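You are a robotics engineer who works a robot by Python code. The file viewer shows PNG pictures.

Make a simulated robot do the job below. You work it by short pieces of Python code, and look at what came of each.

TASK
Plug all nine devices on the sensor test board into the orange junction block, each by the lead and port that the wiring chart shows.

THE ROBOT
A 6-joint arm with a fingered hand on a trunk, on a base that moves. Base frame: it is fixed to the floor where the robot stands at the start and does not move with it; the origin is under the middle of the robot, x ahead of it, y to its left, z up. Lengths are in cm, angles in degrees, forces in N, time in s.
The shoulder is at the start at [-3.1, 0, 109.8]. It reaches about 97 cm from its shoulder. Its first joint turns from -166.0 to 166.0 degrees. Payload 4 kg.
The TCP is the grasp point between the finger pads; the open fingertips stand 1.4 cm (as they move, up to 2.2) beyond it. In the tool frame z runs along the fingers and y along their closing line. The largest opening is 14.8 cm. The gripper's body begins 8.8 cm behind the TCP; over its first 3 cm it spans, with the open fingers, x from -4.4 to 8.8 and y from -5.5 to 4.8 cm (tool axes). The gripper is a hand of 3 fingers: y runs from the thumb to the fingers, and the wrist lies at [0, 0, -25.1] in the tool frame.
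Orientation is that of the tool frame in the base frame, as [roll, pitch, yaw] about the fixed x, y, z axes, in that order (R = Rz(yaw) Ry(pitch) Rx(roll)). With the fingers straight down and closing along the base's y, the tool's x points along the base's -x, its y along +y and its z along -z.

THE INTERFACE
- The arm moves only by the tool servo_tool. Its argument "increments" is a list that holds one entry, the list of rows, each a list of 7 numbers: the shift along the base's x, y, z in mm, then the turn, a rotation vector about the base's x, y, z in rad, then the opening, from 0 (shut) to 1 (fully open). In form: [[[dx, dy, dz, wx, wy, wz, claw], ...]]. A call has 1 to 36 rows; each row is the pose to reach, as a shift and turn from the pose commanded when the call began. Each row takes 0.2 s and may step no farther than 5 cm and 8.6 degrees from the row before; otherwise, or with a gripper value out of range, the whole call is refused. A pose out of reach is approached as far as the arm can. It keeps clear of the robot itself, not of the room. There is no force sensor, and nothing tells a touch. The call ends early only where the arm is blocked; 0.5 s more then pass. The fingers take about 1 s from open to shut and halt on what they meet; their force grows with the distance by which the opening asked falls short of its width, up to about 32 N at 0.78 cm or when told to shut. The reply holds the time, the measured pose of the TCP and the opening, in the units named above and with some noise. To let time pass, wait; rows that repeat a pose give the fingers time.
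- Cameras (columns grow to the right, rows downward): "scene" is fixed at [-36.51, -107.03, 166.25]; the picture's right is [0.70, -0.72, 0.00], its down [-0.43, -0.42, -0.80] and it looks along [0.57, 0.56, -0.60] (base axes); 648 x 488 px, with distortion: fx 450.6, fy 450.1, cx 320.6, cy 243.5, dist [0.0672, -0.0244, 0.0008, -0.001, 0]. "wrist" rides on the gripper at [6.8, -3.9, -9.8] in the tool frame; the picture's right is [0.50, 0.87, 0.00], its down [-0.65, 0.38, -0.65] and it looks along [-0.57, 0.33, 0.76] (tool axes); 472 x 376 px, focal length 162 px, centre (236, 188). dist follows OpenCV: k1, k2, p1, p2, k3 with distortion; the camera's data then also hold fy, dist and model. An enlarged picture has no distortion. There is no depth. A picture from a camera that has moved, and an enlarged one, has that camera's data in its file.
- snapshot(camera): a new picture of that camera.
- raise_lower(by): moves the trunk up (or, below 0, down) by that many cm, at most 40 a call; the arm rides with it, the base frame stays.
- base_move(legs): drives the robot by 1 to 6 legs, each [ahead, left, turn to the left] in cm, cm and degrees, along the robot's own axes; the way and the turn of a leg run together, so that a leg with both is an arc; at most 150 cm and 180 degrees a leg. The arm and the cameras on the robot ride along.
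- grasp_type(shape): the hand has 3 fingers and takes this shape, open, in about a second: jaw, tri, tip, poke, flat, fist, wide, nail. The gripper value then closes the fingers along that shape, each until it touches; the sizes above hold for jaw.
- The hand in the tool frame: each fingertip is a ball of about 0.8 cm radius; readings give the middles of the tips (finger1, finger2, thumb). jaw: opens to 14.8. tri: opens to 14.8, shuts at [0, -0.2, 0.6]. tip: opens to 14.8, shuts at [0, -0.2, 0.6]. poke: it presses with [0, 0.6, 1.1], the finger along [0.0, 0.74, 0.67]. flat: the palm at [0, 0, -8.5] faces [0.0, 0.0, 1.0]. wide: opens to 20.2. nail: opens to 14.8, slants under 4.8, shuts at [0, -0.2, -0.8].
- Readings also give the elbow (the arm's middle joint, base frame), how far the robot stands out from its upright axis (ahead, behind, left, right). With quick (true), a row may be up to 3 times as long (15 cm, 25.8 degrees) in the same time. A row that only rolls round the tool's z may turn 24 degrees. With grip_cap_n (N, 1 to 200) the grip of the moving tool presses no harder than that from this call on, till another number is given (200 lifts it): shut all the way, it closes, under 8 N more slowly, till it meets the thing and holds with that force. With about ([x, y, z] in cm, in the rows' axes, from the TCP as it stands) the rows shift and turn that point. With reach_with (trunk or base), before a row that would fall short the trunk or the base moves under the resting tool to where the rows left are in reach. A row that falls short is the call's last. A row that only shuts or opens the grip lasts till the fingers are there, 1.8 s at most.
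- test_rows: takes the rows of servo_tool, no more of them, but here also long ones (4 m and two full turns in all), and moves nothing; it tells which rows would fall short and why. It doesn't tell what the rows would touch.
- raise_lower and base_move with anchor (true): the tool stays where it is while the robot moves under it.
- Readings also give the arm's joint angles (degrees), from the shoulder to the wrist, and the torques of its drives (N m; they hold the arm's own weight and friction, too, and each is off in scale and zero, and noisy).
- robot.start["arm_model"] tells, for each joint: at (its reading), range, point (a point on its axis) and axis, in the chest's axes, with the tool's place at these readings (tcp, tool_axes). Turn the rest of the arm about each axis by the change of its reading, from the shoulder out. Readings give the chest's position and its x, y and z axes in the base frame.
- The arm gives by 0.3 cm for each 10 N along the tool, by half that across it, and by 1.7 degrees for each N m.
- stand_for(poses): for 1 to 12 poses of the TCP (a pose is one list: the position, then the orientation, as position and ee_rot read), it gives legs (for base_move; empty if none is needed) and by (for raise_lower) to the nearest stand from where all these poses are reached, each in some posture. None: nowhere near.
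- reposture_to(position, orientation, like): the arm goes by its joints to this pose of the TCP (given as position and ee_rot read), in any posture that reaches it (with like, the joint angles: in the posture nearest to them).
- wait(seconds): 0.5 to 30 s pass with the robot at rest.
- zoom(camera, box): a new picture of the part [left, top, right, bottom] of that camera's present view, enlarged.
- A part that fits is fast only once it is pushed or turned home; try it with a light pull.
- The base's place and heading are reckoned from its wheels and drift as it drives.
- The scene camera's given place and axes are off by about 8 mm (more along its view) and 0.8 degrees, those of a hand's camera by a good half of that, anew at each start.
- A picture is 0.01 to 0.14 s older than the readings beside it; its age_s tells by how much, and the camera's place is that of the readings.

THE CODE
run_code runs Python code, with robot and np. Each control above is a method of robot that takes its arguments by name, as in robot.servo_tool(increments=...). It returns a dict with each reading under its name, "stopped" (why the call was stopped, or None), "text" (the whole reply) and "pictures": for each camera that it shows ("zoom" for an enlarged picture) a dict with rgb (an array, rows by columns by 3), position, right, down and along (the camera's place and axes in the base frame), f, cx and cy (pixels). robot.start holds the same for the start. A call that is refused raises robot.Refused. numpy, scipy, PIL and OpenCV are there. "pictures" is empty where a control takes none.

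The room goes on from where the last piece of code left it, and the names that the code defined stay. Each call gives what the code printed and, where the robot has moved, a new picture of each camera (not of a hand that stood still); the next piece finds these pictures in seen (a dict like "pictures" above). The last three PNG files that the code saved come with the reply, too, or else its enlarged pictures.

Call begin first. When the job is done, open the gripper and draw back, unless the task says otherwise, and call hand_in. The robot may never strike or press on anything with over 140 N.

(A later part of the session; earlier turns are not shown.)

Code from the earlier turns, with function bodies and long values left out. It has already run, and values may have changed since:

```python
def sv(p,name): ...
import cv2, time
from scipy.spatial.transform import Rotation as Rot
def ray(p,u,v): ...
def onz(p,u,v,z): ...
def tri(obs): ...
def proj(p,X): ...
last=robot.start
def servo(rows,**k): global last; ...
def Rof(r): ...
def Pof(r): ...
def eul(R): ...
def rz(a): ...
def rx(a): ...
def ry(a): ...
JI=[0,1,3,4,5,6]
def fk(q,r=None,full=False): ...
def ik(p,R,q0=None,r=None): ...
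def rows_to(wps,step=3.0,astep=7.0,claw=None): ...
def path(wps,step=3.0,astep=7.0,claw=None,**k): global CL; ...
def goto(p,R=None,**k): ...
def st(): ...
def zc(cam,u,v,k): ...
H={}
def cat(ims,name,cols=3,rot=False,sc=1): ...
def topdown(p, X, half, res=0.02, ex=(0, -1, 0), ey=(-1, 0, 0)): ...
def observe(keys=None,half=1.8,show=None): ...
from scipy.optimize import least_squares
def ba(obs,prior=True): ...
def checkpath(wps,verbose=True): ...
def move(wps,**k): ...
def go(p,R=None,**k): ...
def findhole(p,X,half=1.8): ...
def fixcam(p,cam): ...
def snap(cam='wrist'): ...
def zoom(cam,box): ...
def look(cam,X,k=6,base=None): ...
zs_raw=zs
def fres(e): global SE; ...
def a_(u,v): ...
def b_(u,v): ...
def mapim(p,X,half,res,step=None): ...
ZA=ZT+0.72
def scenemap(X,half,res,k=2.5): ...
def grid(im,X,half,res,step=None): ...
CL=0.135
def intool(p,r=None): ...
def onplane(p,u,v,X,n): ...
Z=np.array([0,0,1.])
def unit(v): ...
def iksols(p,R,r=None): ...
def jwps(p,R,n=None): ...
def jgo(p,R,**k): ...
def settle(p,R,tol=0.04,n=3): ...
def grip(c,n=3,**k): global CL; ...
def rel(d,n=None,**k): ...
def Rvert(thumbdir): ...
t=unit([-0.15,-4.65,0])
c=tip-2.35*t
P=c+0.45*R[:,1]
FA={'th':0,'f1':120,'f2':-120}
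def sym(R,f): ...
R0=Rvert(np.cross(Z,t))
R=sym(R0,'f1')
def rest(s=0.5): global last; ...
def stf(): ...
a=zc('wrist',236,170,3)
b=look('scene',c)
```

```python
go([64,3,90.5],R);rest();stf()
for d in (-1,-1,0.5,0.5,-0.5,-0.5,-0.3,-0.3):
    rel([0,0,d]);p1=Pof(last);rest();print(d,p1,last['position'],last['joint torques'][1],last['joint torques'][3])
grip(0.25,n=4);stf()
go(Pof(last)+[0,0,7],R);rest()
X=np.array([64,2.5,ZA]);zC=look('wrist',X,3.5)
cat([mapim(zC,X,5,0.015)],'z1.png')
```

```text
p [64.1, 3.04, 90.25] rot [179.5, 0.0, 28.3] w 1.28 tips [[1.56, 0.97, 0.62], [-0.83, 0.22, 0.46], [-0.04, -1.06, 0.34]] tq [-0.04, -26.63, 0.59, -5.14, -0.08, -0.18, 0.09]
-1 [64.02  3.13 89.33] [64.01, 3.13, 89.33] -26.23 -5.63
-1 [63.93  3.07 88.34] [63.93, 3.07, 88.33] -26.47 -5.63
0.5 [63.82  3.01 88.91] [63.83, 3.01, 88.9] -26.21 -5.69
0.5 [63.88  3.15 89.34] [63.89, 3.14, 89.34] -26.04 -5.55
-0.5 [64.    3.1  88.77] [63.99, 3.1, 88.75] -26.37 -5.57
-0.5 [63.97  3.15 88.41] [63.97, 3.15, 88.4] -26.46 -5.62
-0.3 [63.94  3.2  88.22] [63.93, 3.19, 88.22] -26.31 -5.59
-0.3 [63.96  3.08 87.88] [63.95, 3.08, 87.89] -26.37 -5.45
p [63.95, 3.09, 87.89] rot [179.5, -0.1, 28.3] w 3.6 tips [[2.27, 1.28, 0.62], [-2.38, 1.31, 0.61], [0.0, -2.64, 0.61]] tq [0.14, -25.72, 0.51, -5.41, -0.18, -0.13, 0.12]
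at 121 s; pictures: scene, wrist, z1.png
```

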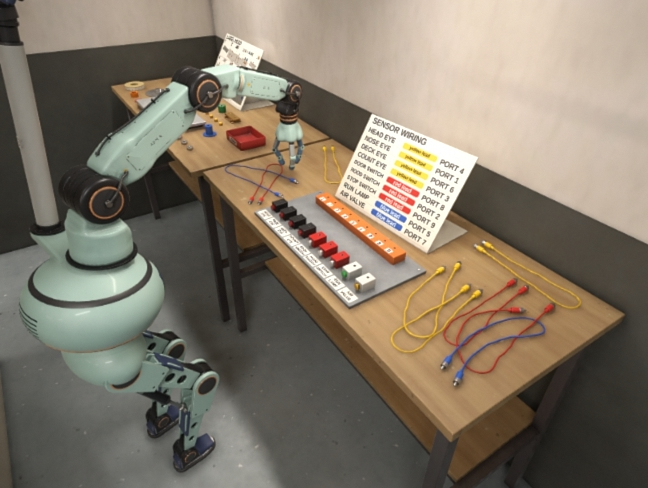

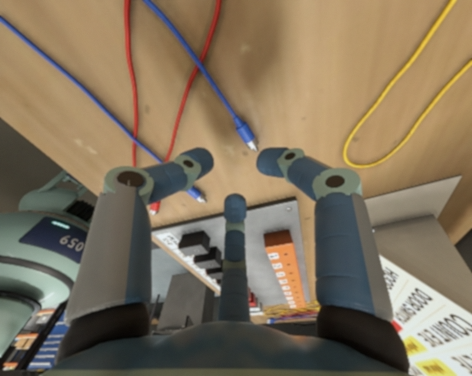

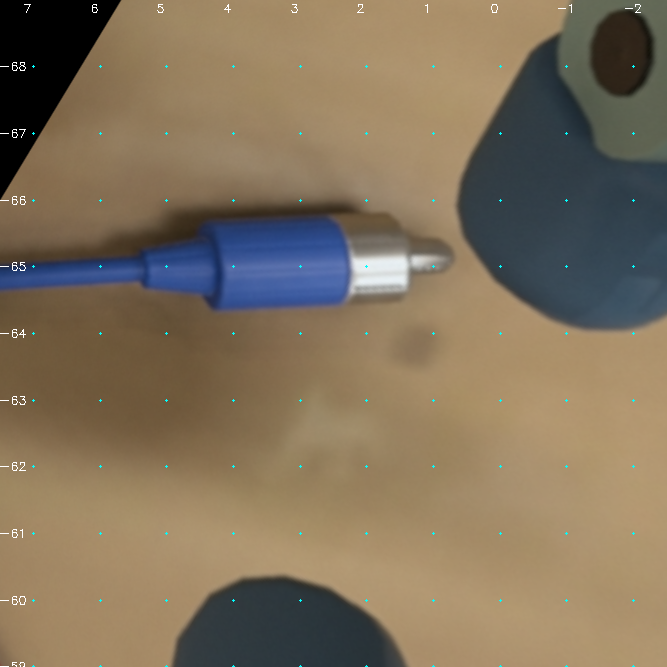

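```python
ref=None
for i in range(10):
    d=[[0,0,1],[1,0,0],[0,1,0],[-1,0,0],[0,-1,0]][i%5]
    rel(d);rel(-np.array(d));rest()
    zz=zc('wrist',243,125,6);g=cv2.cvtColor(zz['rgb'],cv2.COLOR_RGB2GRAY).astype(np.float32)[40:330,100:340]
    if ref is None: ref=g
    sh=cv2.phaseCorrelate(ref,g,cv2.createHanningWindow(g.shape[::-1],cv2.CV_32F))[0]
    print(d,last['position'],last['ee_rot'],last['joint angles'],'img shift cm',np.array(sh)*19/zz['f'],'pred',(proj(zz,[65,2.5,ZA])-[236,188])*19/zz['f'], fk(last['joint angles'])[0])
```

```text
[0, 0, 1] [63.91, 2.95, 94.8] [179.9, 0.0, 28.3] [-2.6, 47.0, 0.0, 53.4, -0.4, 70.8, 64.5] img shift cm [-0. -0.] pred [0.69 1.6 ] [63.85  2.95 94.66]
[1, 0, 0] [63.83, 3.07, 94.76] [179.9, 0.0, 28.3] [-2.7, 47.1, 0.0, 53.2, -0.4, 70.8, 64.5] img shift cm [-0.01  0.07] pred [0.68 1.65] [63.94  3.07 94.66]
[0, 1, 0] [63.81, 2.88, 94.79] [-180.0, -0.2, 28.3] [-2.6, 47.0, 0.0, 53.2, -0.4, 70.9, 64.5] img shift cm [-0.03  0.01] pred [0.44 1.56] [63.92  2.95 94.77]
[-1, 0, 0] [63.72, 2.99, 94.73] [-180.0, -0.2, 28.3] [-2.6, 46.8, 0.0, 53.7, -0.4, 70.7, 64.5] img shift cm [ 0.09 -0.04] pred [0.61 1.56] [63.78  2.95 94.71]
[0, -1, 0] [63.84, 3.1, 94.79] [-180.0, 0.1, 28.3] [-2.7, 47.0, 0.0, 53.3, -0.5, 70.8, 64.6] img shift cm [0.04 0.1 ] pred [0.78 1.51] [63.91  3.03 94.72]
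[0, 0, 1] [64.04, 3.08, 94.7] [-180.0, 0.1, 28.3] [-2.7, 47.1, 0.0, 53.2, -0.5, 70.8, 64.6] img shift cm [0.03 0.13] pred [0.77 1.54] [63.93  3.03 94.66]
[1, 0, 0] [63.91, 2.97, 94.68] [-180.0, 0.1, 28.3] [-2.7, 47.2, 0.0, 53.0, -0.5, 70.9, 64.6] img shift cm [-0.01  0.22] pred [0.51 1.76] [63.98  3.03 94.65]
[0, 1, 0] [63.91, 3.09, 94.77] [-180.0, 0.1, 28.3] [-2.7, 47.1, 0.0, 53.1, -0.4, 70.9, 64.5] img shift cm [-0.    0.12] pred [0.74 1.79] [63.95  3.07 94.72]
[-1, 0, 0] [63.96, 2.98, 94.96] [-180.0, 0.1, 28.3] [-2.6, 47.0, 0.0, 53.1, -0.4, 70.9, 64.5] img shift cm [-0.01  0.03] pred [0.5  1.51] [63.97  2.95 94.83]
[0, -1, 0] [63.92, 2.83, 94.8] [180.0, 0.0, 28.3] [-2.6, 47.2, 0.0, 52.9, -0.4, 71.1, 64.4] img shift cm [-0.13 -0.02] pred [0.46 1.55] [63.96  2.95 94.72]
at 138 s; pictures: scene, wrist, 434_zoom.png, 438_zoom.png, 442_zoom.png
```

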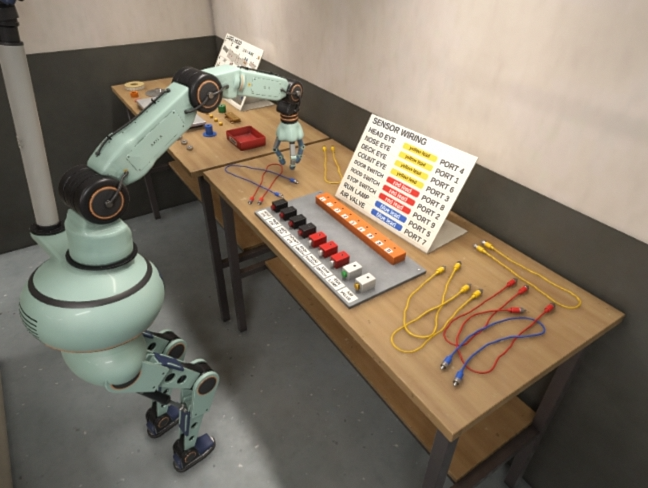

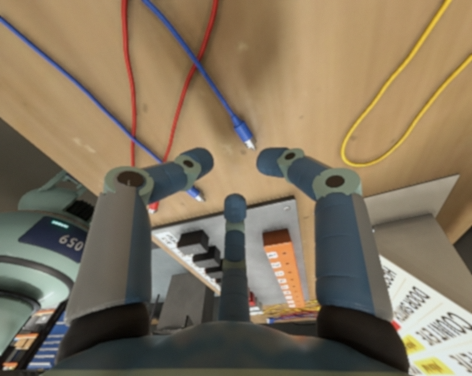

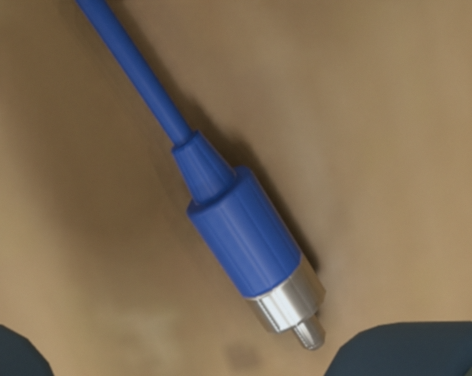

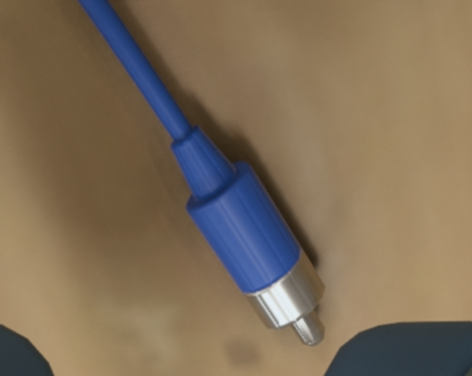

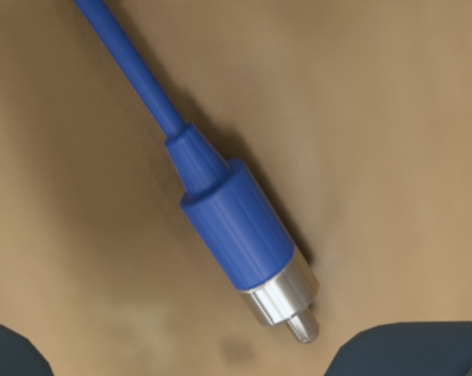

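```python
CP,CR=Pof(last),Rof(last)
def servo(rows,free=True,**k):
    global last,CP,CR
    rows=[list(map(float,r)) for r in rows]
    last=robot.servo_tool(increments=[rows],**k)
    e=np.array(rows[-1]);CP=CP+e[:3]/10;CR=Rot.from_rotvec(e[3:6]).as_matrix()@CR
    if last['stopped']:
        print('STOPPED',last['stopped']);CP,CR=Pof(last),Rof(last)
    elif free and np.abs(e[:6]).max()>0:
        g=0.5 if np.linalg.norm(e[:3])>80 or np.linalg.norm(e[3:6])>0.4 else 0.15
        CP=CP+g*(Pof(last)-CP);CR=Rot.from_rotvec(g*Rot.from_matrix(Rof(last)@CR.T).as_rotvec()).as_matrix()@CR
    return last
def rows_to(wps,step=3.0,astep=7.0,claw=None):
    pa,Ra=CP,CR;rows=[]
    for p,R in wps:
        p=np.array(p,float);w=Rot.from_matrix(R@Ra.T).as_rotvec()
        n=int(max(1,np.ceil(np.linalg.norm(p-pa)/step),np.ceil(np.degrees(np.linalg.norm(w))/astep)))
        for i in range(1,n+1):
            rows.append((pa+(p-pa)*i/n,Rot.from_rotvec(w*i/n).as_matrix()@Ra))
        pa,Ra=p,R
    return rows
def path(wps,step=3.0,astep=7.0,claw=None,**k):
    global CL
    if claw is not None: CL=claw
    rows=rows_to(wps,step,astep)
    while rows:
        p0,R0=CP,CR
        ch,rows=rows[:34],rows[34:]
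        for j,(p,R) in enumerate(ch):
            if np.linalg.norm(Rot.from_matrix(R@R0.T).as_rotvec())>2.9: rows=ch[j:]+rows;ch=ch[:j];break
        r=servo([list((p-p0)*10)+list(Rot.from_matrix(R@R0.T).as_rotvec())+[CL] for p,R in ch],**k)
        if r['stopped']: return r
    return r
def go(p,R=None,**k): return move([(np.array(p,float),CR if R is None else R)],**k)
def force(tq,tq0):
    # rough outside force on the TCP from torque changes
    pp,RR,pts,axs=fk(last['joint angles'],last,True)
    J=np.array([np.cross(a,pp-x)/100 for a,x in zip(axs,pts)]);d=(np.array(tq)-tq0)[JI];w=np.array([1/.4,1/.3,1/.25,1/.1,1/.08,1/.05])
    return -np.linalg.lstsq(J*w[:,None],d*w,rcond=None)[0]
def tq(n=2):
    a=[last['joint torques']]
    for i in range(n-1): a.append(rest()['joint torques'])
    return np.mean(a,0)
def Rtilt(t,al):
    a=np.radians(al);t=unit(np.r_[t[:2],0]);z=np.cos(a)*t-np.sin(a)*Z;y=-np.sin(a)*t-np.cos(a)*Z
    return np.array([np.cross(y,z),y,z]).T
def tipsw(r=None):
    r=r or last;return Pof(r)+np.array(r['fingertips'])@Rof(r).T
tip=np.array([65.17,0.68,ZA]);t=unit([0.22,-4.62,0])
R0=Rtilt(t,40)
P=tip-3.0*t-R0@np.array([0,0.87,0.58]);
for f in FA: print(f,iksols(P,sym(R0,f)))
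R=sym(R0,'th')
jgo(P+[0,0,8],R,claw=0.19);go(P+[0,0,2.5],R);rest();stf()
a=zc('wrist',236,170,3);b=look('scene',tip)
cat([a,b],'z1.png')
print(proj(a,tip),proj(a,tip-4.7*t),tipsw())
```

```text
th [-18.67  70.42   0.    33.25 -50.25  87.96 -62.52]
f1 None
f2 [-18.67  70.37   0.    33.36 -50.25  87.92  57.52]
p [65.06, 3.75, 90.08] rot [-130.1, -0.1, -177.5] w 2.89 tips [[1.86, 1.1, 0.56], [-1.95, 1.01, 0.69], [-0.09, -2.17, 0.59]] tq [-1.3, -28.27, 0.61, -5.17, -0.84, 0.23, 0.07]
[249.77 151.24] [340.47 261.11] [[63.19  3.95 88.88]
 [67.    3.96 88.86]
 [65.23  1.91 91.36]]
at 145 s; pictures: scene, wrist, z1.png
```

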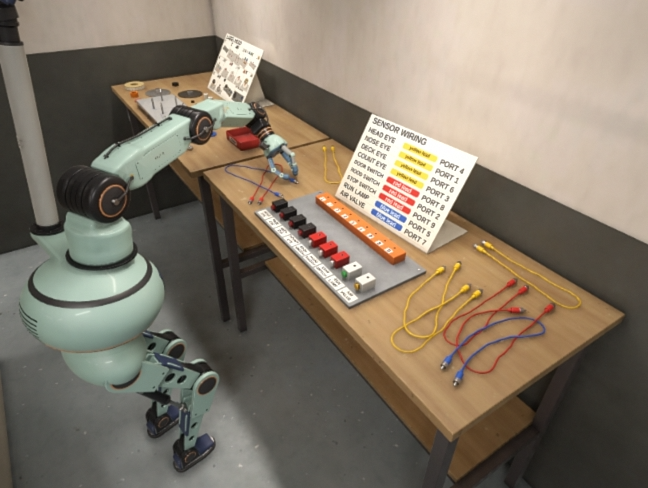

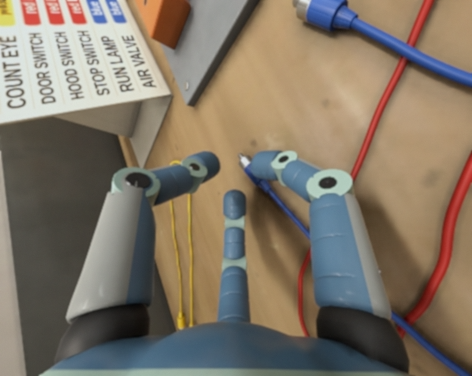

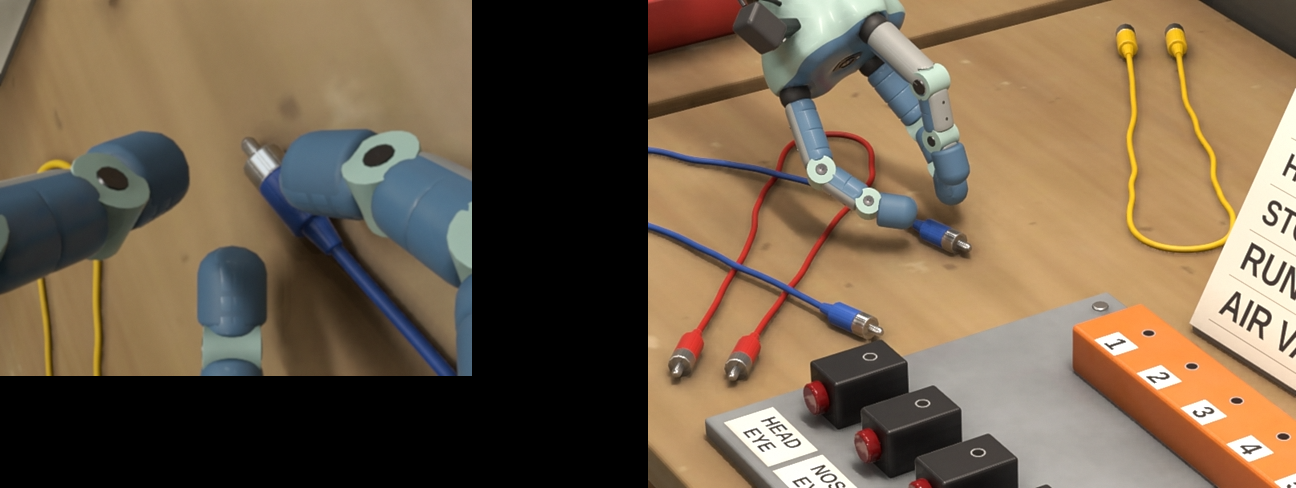

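```python
T1=tri([(zC,*proj(zC,tip)),(a,246,139)]);T2=tri([(zC,*proj(zC,[64.95,5.3,ZA])),(a,333,249)]);print(T1,T2)
t0=tq(3)
rel([0,0,-1.5]);
for i in range(5):
    f=force(tq(3),t0);print('cmd z',round(CP[2],2),last['position'],'tips z',tipsw()[:,2],'F',f)
    if f[2]>2.5: break
    rel([0,0,-0.2],free=False)
cat([zc('wrist',236,170,3),look('scene',tip)],'z1.png')
```

```text
(array([65.1 ,  0.36, 86.36]), [0.18, 0.18]) (array([64.93,  5.1 , 86.47]), [0.16, 0.16])
cmd z 88.61 [65.06, 3.73, 88.6] tips z [87.4  87.38 89.88] F [-0.22 -0.03  0.02]
cmd z 88.41 [65.08, 3.71, 88.31] tips z [87.11 87.09 89.59] F [-0.1   0.13 -0.03]
cmd z 88.21 [65.12, 3.68, 88.32] tips z [87.12 87.1  89.6 ] F [0.1  0.24 0.25]
cmd z 88.01 [65.08, 3.75, 88.03] tips z [86.83 86.81 89.31] F [0.1  0.14 0.63]
cmd z 87.81 [65.04, 3.72, 88.03] tips z [86.91 86.81 89.31] F [0.19 0.47 4.54]
at 154 s; pictures: scene, wrist, z1.png
```

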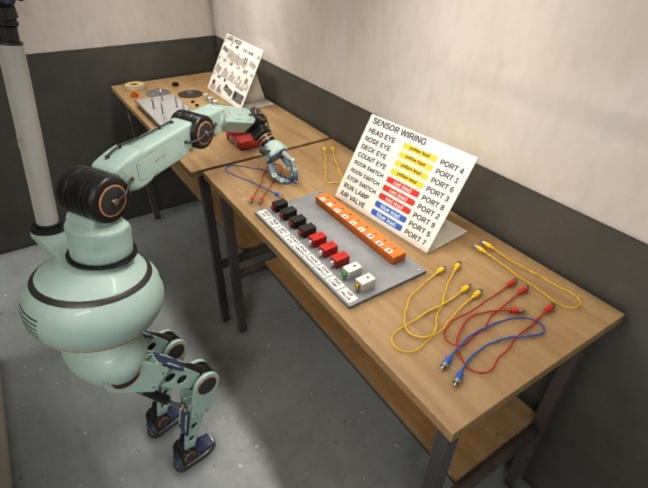

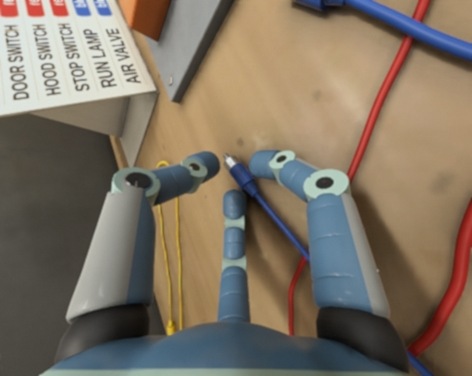

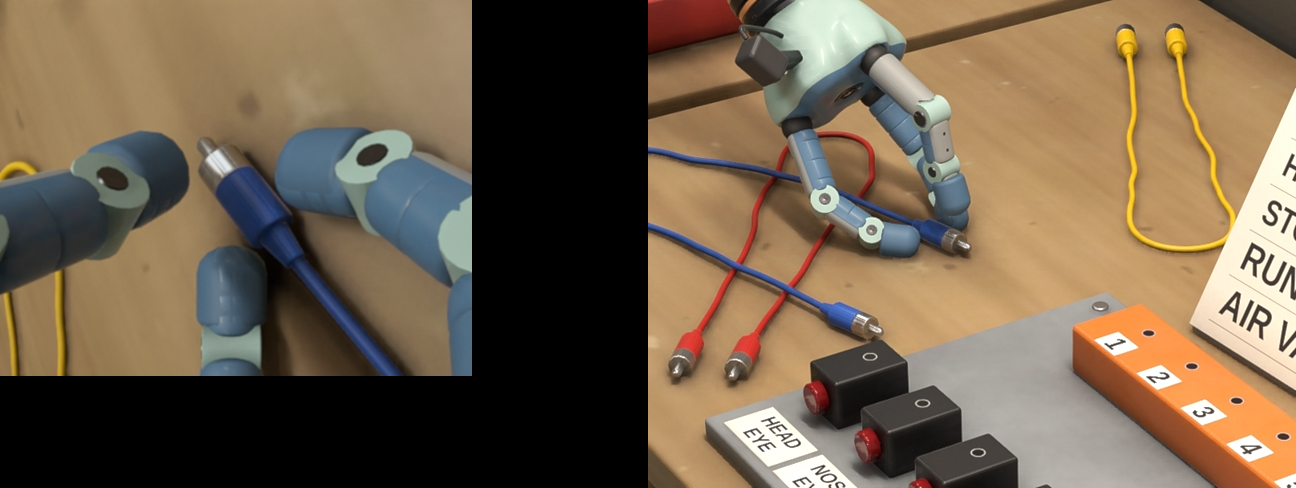

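```python
rel([0,0,0.35],free=False);rel([0,-0.4,0],free=False);rel([0,0,-0.32],free=False)
grip(0,n=2,grip_cap_n=6);rest();stf();print(tipsw(),force(tq(2),t0))
a=zc('wrist',236,170,3);b=look('scene',tip)
rel([0,0,4],n=6);rest(1);stf()
cat([a,b,zc('wrist',236,170,3),look('scene',tip)],'z1.png',cols=2)
```

```text
p [64.98, 3.46, 87.75] rot [-130.1, -0.1, -177.5] w 0.66 tips [[1.31, 0.54, 0.45], [-1.17, 0.46, 0.45], [0.05, -0.48, 0.47]] tq [-2.12, -25.55, 0.38, -4.3, -0.24, 0.07, 0.14]
[[63.67  3.41 87.05]
 [66.15  3.46 87.11]
 [64.96  2.79 87.81]] [ 0.55 -0.36  3.05]
p [65.03, 3.33, 91.82] rot [-130.1, -0.1, -177.5] w 0.63 tips [[1.18, 0.48, 0.42], [-1.03, 0.48, 0.53], [-0.03, -0.22, 0.4]] tq [-1.15, -27.77, 0.57, -5.12, -0.95, 0.27, 0.07]
at 161 s; pictures: scene, wrist, z1.png
```

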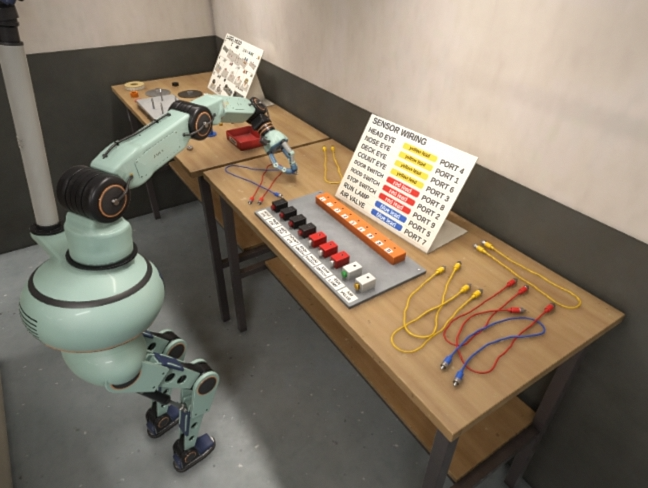

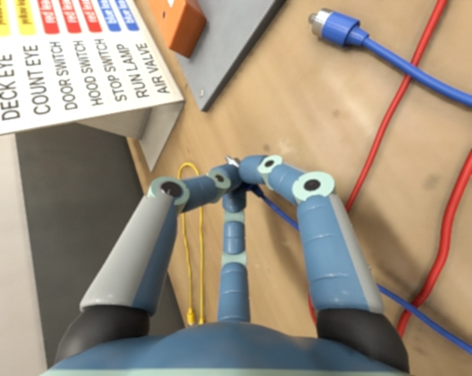

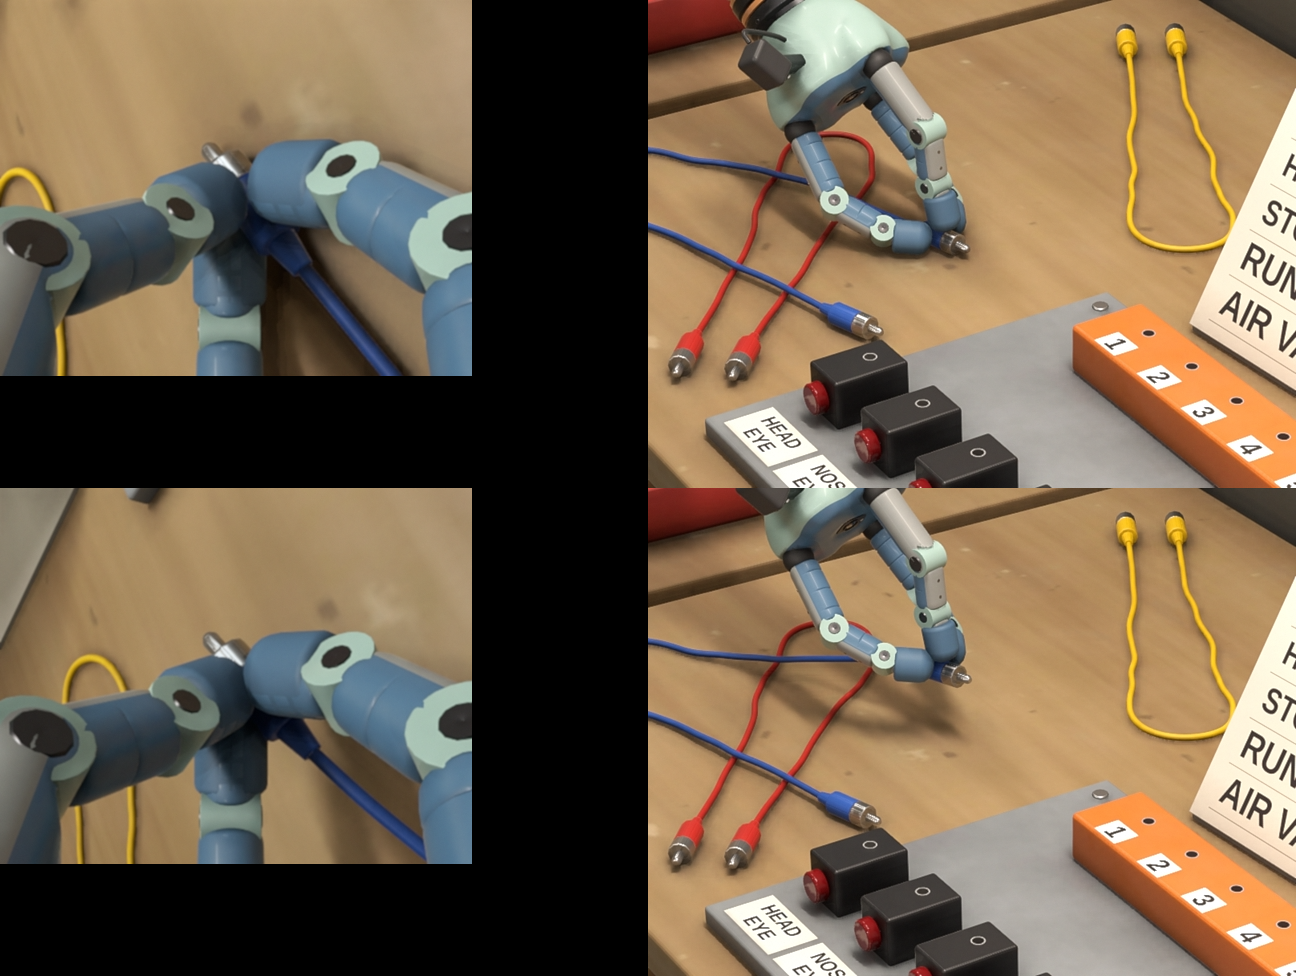

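```python
rest(4);stf()
a=zc('wrist',236,170,4);b=look('scene',Pof(last))
go([65.0,3.35,88.3],R,step=0.8);grip(0.2,n=3);rest();stf()
c_=zc('wrist',236,170,3);d_=look('scene',tip)
cat([a,b,c_,d_],'z1.png',cols=2)
```

```text
p [65.03, 3.33, 91.82] rot [-130.1, -0.1, -177.5] w 0.63 tips [[1.18, 0.48, 0.42], [-1.03, 0.48, 0.53], [-0.03, -0.22, 0.4]] tq [-1.26, -27.44, 0.63, -5.68, -0.87, 0.25, 0.12]
p [65.05, 3.46, 88.38] rot [-130.1, -0.1, -177.5] w 2.82 tips [[1.9, 1.05, 0.68], [-1.78, 1.02, 0.59], [0.01, -2.27, 0.58]] tq [-1.27, -27.66, 0.58, -5.2, -0.86, 0.23, 0.06]
at 169 s; pictures: scene, wrist, z1.png
```

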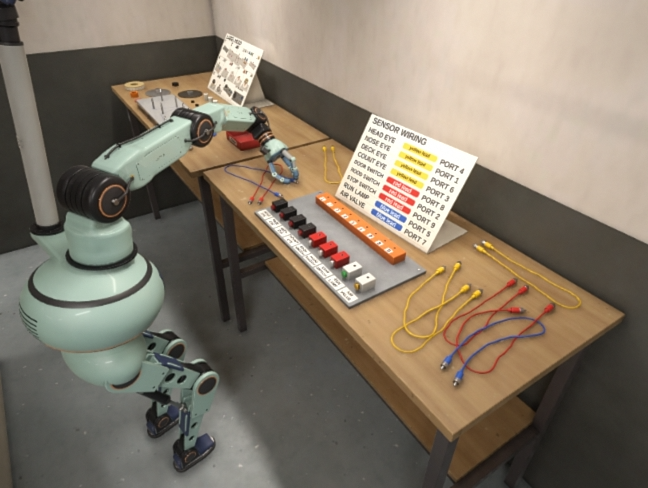

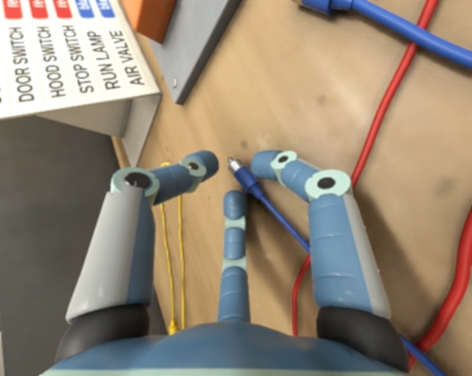

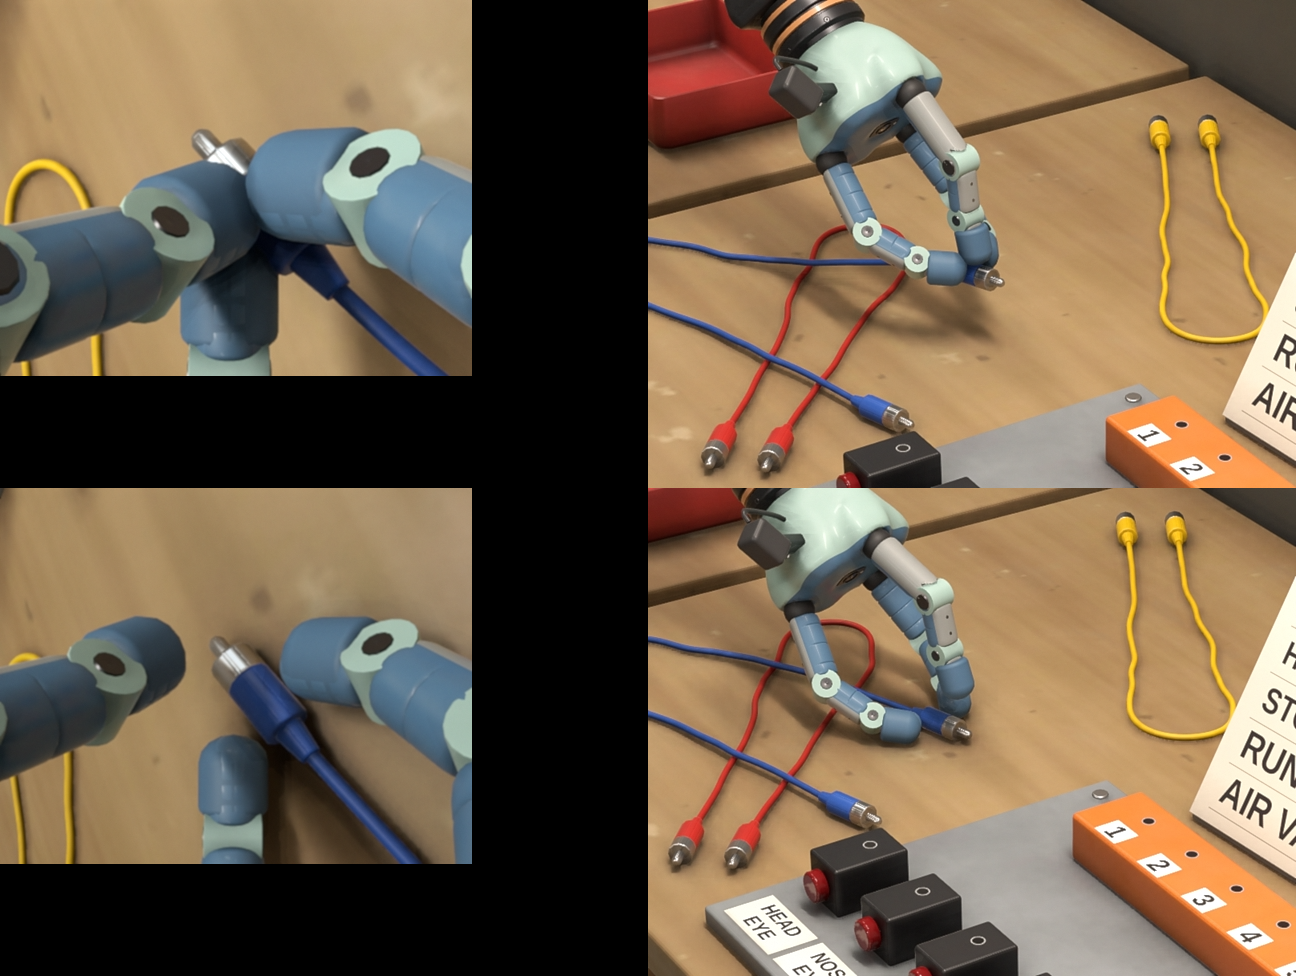

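```python
t0=tq(2)
def tp(): 
    T=np.array(last['fingertips']);print('cl %.3f'%CL,'cmdz %.2f'%CP[2],'p',last['position'],'w',last['grip_width'],'rho',np.hypot(T[:,0],T[:,1]),'tz',T[:,2],'wz',tipsw()[:,2],'F',force(tq(2),t0))
grip(0.15,n=2,grip_cap_n=10);tp()
rel([0,0,87.65-CP[2]],free=False);tp()
for c_,zz in [(0.125,87.5),(0.10,87.4),(0.075,87.35),(0.05,87.35)]:
    CL=c_;servo([[0,0,(zz-CP[2])*10,0,0,0,CL]]*2,free=False);tp()
a=zc('wrist',236,170,3);b=look('scene',tip)
rel([0,0,3],n=6,free=False);rest(1);tp()
cat([a,b,zc('wrist',236,170,3),look('scene',tip)],'z1.png',cols=2)
```

```text
cl 0.150 cmdz 88.31 p [65.05, 3.46, 88.32] w 2.26 rho [1.93 1.88 1.89] tz [0.67 0.5  0.57] wz [87.09 87.23 89.4 ] F [ 0.15 -0.19 -0.08]
cl 0.150 cmdz 87.65 p [64.96, 3.5, 87.87] w 2.3 rho [1.78 1.93 1.89] tz [0.54 0.5  0.57] wz [86.89 86.9  88.95] F [0.25 0.74 3.48]
cl 0.125 cmdz 87.50 p [65.09, 3.36, 87.47] w 1.87 rho [1.44 1.47 1.24] tz [0.41 0.4  0.3 ] wz [86.8  86.81 88.23] F [ 0.13 -0.39  3.59]
cl 0.100 cmdz 87.40 p [65.07, 3.56, 87.47] w 1.65 rho [1.29 1.37 1.03] tz [0.4  0.35 0.23] wz [86.95 86.97 88.11] F [0.03 0.51 1.06]
cl 0.075 cmdz 87.35 p [65.06, 3.55, 87.46] w 1.61 rho [1.16 1.37 0.9 ] tz [0.41 0.35 0.18] wz [86.91 86.96 88.03] F [ 0.09 -0.28  2.25]
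cl 0.050 cmdz 87.35 p [65.06, 3.55, 87.45] w 1.61 rho [1.16 1.37 0.9 ] tz [0.41 0.35 0.18] wz [86.9  86.95 88.02] F [ 0.1  -0.31  2.44]
cl 0.050 cmdz 90.35 p [65.07, 3.44, 90.35] w 1.5 rho [1.22 1.48 0.9 ] tz [0.39 0.48 0.18] wz [89.87 89.63 90.92] F [-0.01 -0.11 -0.17]
at 180 s; pictures: scene, wrist, z1.png
```

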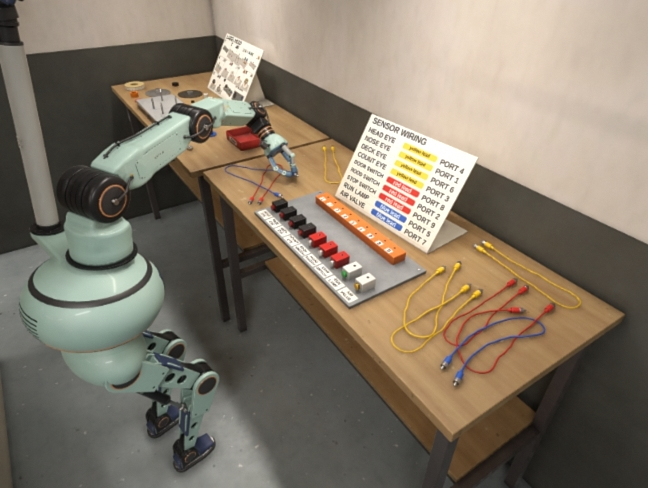

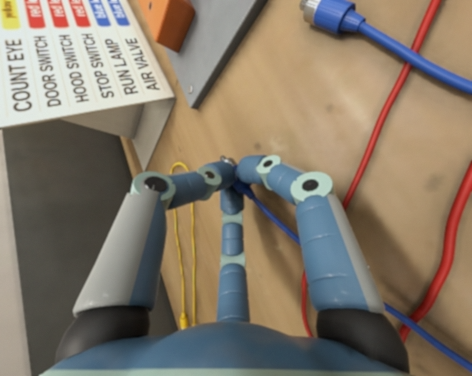

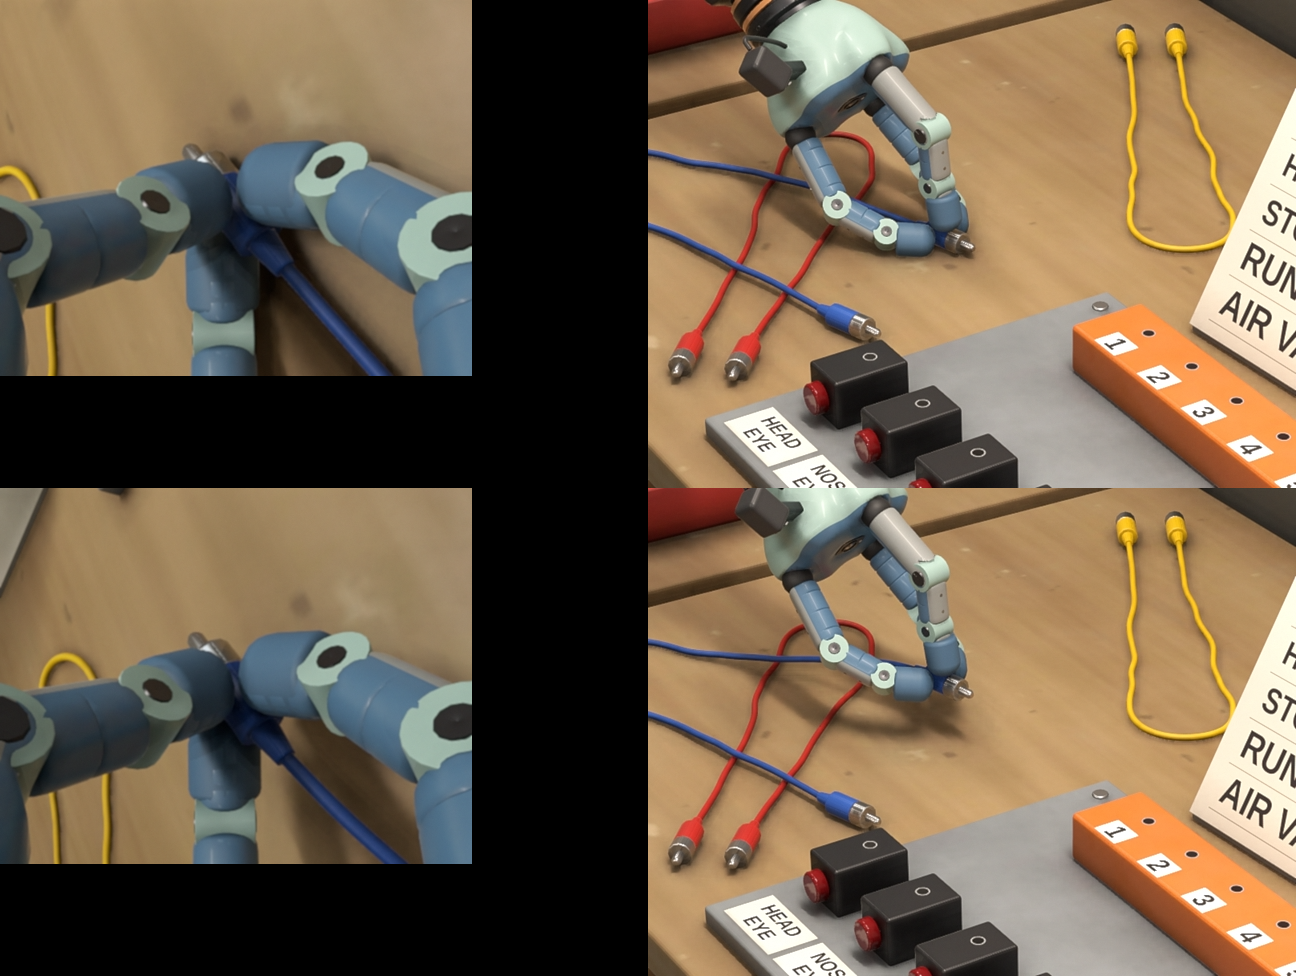

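```python
U=unit([-0.2190,-0.9757,0]);V=np.cross(Z,U)
zs=fixcam(zs_raw,'scene')
print('screw',tri([a_(256,494),(zs,255,47)]),'corner',tri([a_(238,57),(zs,33,112)]))
grip(0,n=1,grip_cap_n=10)
go([62,3,93],R);go([60,0,93],Rvert(U));rest();tp()
a=zc('wrist',236,180,5);b=look('scene',Pof(last)-Z)
cat([a,b],'z1.png',sc=1.3)
```

```text
screw (array([ 64.68, -10.59,  87.03]), [0.0, 0.0]) corner (array([40.87, -3.7 , 86.57]), [0.11, 0.11])
cl 0.000 cmdz 92.98 p [60.02, 0.06, 92.96] w 1.54 rho [1.22 1.3  0.88] tz [0.39 0.38 0.21] wz [92.57 92.58 92.75] F [-1.73 -1.43  4.59]
at 185 s; pictures: scene, wrist, z1.png
```

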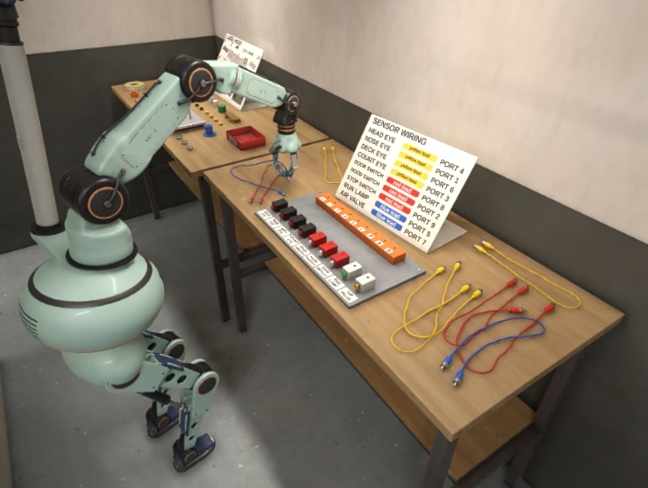

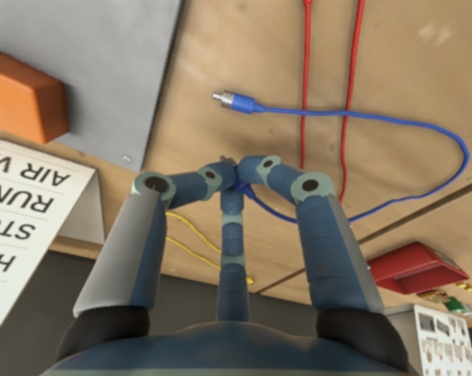

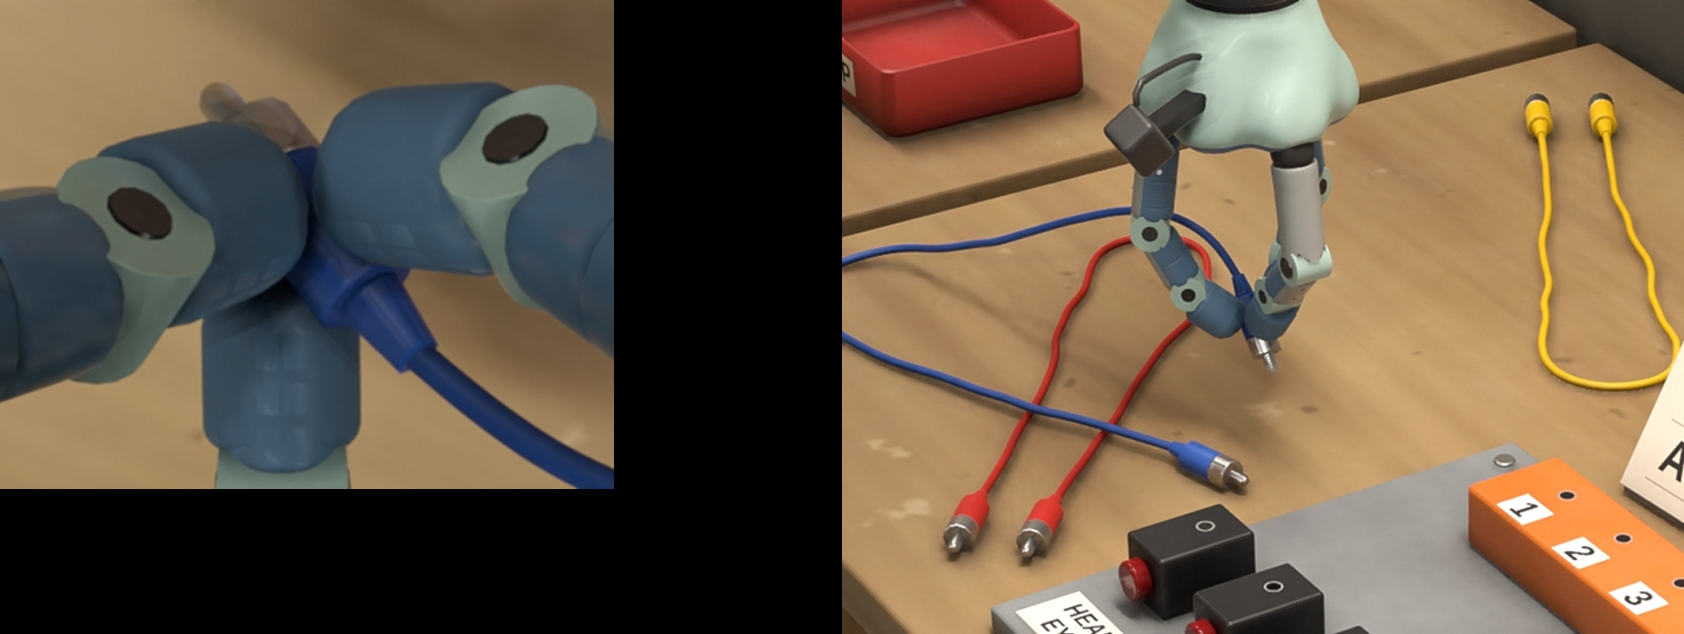

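```python
def fitplug(obs,x0=None,r=None,sig=0.15):
    # obs: (pic, s, u, v); returns tip and axis in the tool frame
    r=r or last
    pics={id(o[0]):intool(o[0],r) for o in obs}
    def dirv(x): return unit([x[3],x[4],1])
    def res(x):
        e=[]
        for p,s,u,v in obs:
            q=pics[id(p)];X=x[:3]-s*dirv(x)
            if p['cam']=='scene': X=X+x[5]*q['right']+x[6]*q['down']
            o,d=ray(q,u,v);w=X-o;w=w-(w@d)*d
            e+=list(w/(0.015 if p['cam']=='wrist' else 0.04))
        return np.r_[e,x[5:7]/sig,(x[0]-3*dirv(x)[0])/0.3]
    s=least_squares(res,[0,-1,3,0,-.5,0,0]);x=s.x;d=dirv(x)
    print('tip',x[:3],'axis',d,'alpha %.1f'%np.degrees(np.arccos(d[2])),'s3',x[:3]-3*d,'off',x[5:],'cost %.1f'%s.cost)
    return x[:3],d
PT,PD=fitplug([(a,.25,219/1.3,101/1.3),(a,4.7,419/1.3,358/1.3),(b,.25,429/1.3,366/1.3),(b,4.7,398/1.3,276/1.3)])
print(last['fingertips'])
w=snap();ZB=86.85
E=[onz(w,186,2,ZB),onz(w,143,168,ZB)];print(E,[(e-H['p1'])@U for e in E],[(e-H['p1'])@V for e in E])
cat([mapim(w,np.array([58,-5,ZB]),10,0.03)],'z1.png')
```

```text
tip [ 0.07 -1.46  3.41] axis [ 0.05 -0.71  0.71] alpha 45.1 s3 [-0.07  0.66  1.29] off [-0.23 -0.21] cost 3.4
[[1.18, 0.3, 0.39], [-1.25, 0.37, 0.38], [0.04, -0.8, 0.14]]
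[array([51.25, -5.94, 86.85]), array([65.47, -9.22, 86.85])] [np.float64(-9.86115142102667), np.float64(-9.77610481250563)] [np.float64(-12.010494986854866), np.float64(2.5840017743503534)]
at 185 s; pictures: z1.png
```

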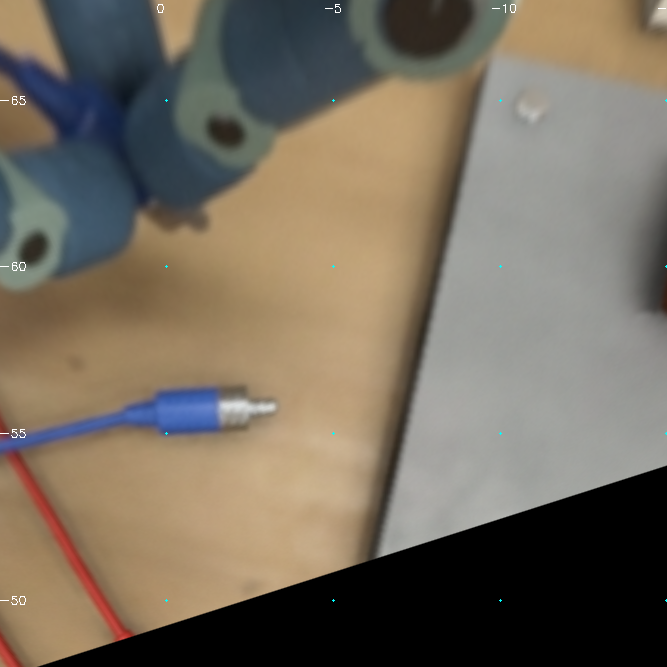

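```python
def circ(im,p,C,ax,rad,col,sc=1):
    ax=unit(ax);e1=unit(np.cross(ax,[0.3,0.8,0.52]));e2=np.cross(ax,e1)
    pts=np.array([proj(p,C+rad*(np.cos(t)*e1+np.sin(t)*e2)) for t in np.linspace(0,2*np.pi,40)])
    cv2.polylines(im,[np.round(((pts+.5)*sc-.5)*16).astype(np.int32)],True,col,1,cv2.LINE_AA,4)
def overlay(p,T=None,D=None,sc=2,tips=True,hole=None,r=None,crop=None):
    r=r or last
    im=cv2.resize(p['rgb'],None,fx=sc,fy=sc,interpolation=cv2.INTER_CUBIC);q=intool(p,r)
    if tips:
        for f in r['fingertips']: circ(im,q,np.array(f),np.array(f)-q['position'],0.8,(255,255,0),sc)
    if T is not None:
        circ(im,q,T-.25*D,T-.25*D-q['position'],0.25,(0,255,0),sc)
        for s,rad in [(1,.72),(1.9,.72),(3.7,.7),(4.7,.26)]: circ(im,q,T-s*D,D,rad,(0,255,0),sc)
    if hole is not None: circ(im,p,hole,Z,0.42,(0,255,255),sc)
    if crop is not None:
        u,v=proj(p,crop[0])*sc;h=crop[1];u=int(min(max(u,h),im.shape[1]-h));v=int(min(max(v,h),im.shape[0]-h));im=im[v-h:v+h,u-h:u+h]
    return im
cat([overlay(a,PT,PD),overlay(b,PT,PD,sc=4,crop=(Pof(last),370))],'z1.png')
```

```text
at 185 s; pictures: z1.png
```

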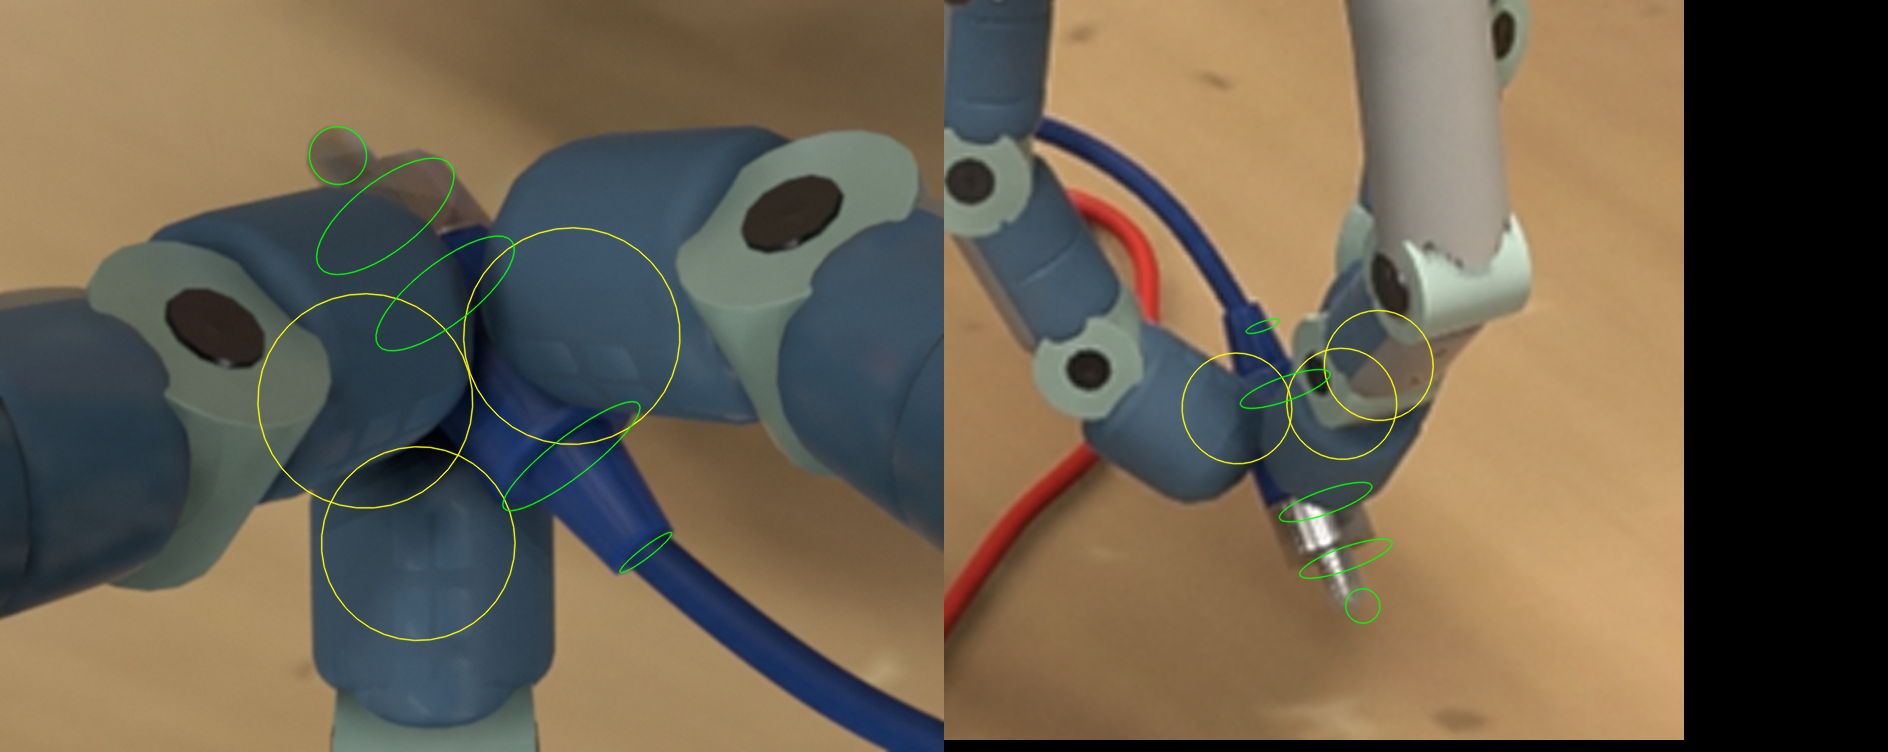

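```python
def B(u,v,z): return np.r_[(H['p1']+u*U+v*V)[:2],z]
def toB(X): d=np.array(X)-H['p1'];return np.array([d@U,d@V,X[2]])
R=Rvert(U);piv=PT-3.3*PD
def hookpose(al,uw=-9.6,v=-2.5,zt=86.1):
    a=np.radians(al);c=B(uw-0.25,v,zt+0.25)   # centre of the pin's round end
    pv=c-3.05*(np.sin(a)*U-np.cos(a)*Z)
    return pv-R@piv
P=hookpose(45)
go(P-0.8*U+2*Z,R);go(P-0.8*U,R,step=1);t0=tq(3);ims=[];ims2=[]
for al,du in [(45,-0.3),(45,0),(38,0),(30,0),(22,0),(15,0)]:
    go(hookpose(al)+du*U,R,free=False);tp();ims.append(zc('wrist',236,180,5));ims2.append(overlay(look('scene',Pof(last)-Z),tips=False,crop=(Pof(last)-Z,200)))
cat(ims,'z1.png');cat(ims2,'z2.png')
```

```text
cl 0.000 cmdz 89.59 p [60.84, -6.31, 89.56] w 1.61 rho [1.22 1.39 0.9 ] tz [0.39 0.41 0.17] wz [89.17 89.15 89.39] F [ 0.13 -0.2   0.93]
cl 0.000 cmdz 89.59 p [60.75, -6.89, 89.62] w 1.51 rho [1.22 1.39 0.7 ] tz [0.38 0.36 0.24] wz [89.24 89.26 89.38] F [0.13 0.12 0.34]
cl 0.000 cmdz 89.83 p [60.73, -7.04, 89.79] w 1.51 rho [1.18 1.39 0.7 ] tz [0.39 0.36 0.24] wz [89.4  89.43 89.55] F [0.31 0.9  0.69]
cl 0.000 cmdz 90.07 p [60.6, -7.44, 90.0] w 1.43 rho [1.18 1.38 0.69] tz [0.39 0.43 0.21] wz [89.61 89.58 89.79] F [0.27 0.98 0.93]
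cl 0.000 cmdz 90.26 p [60.48, -7.68, 90.2] w 1.35 rho [0.78 0.73 0.69] tz [0.26 0.13 0.21] wz [89.94 90.07 89.99] F [0.15 0.17 0.71]
cl 0.000 cmdz 90.38 p [60.52, -8.22, 90.46] w 0.0 rho [0.64 0.57 0.69] tz [0.67 0.65 0.64] wz [89.79 89.81 89.82] F [0.08 0.19 0.83]
at 197 s; pictures: scene, wrist, z1.png, z2.png
```

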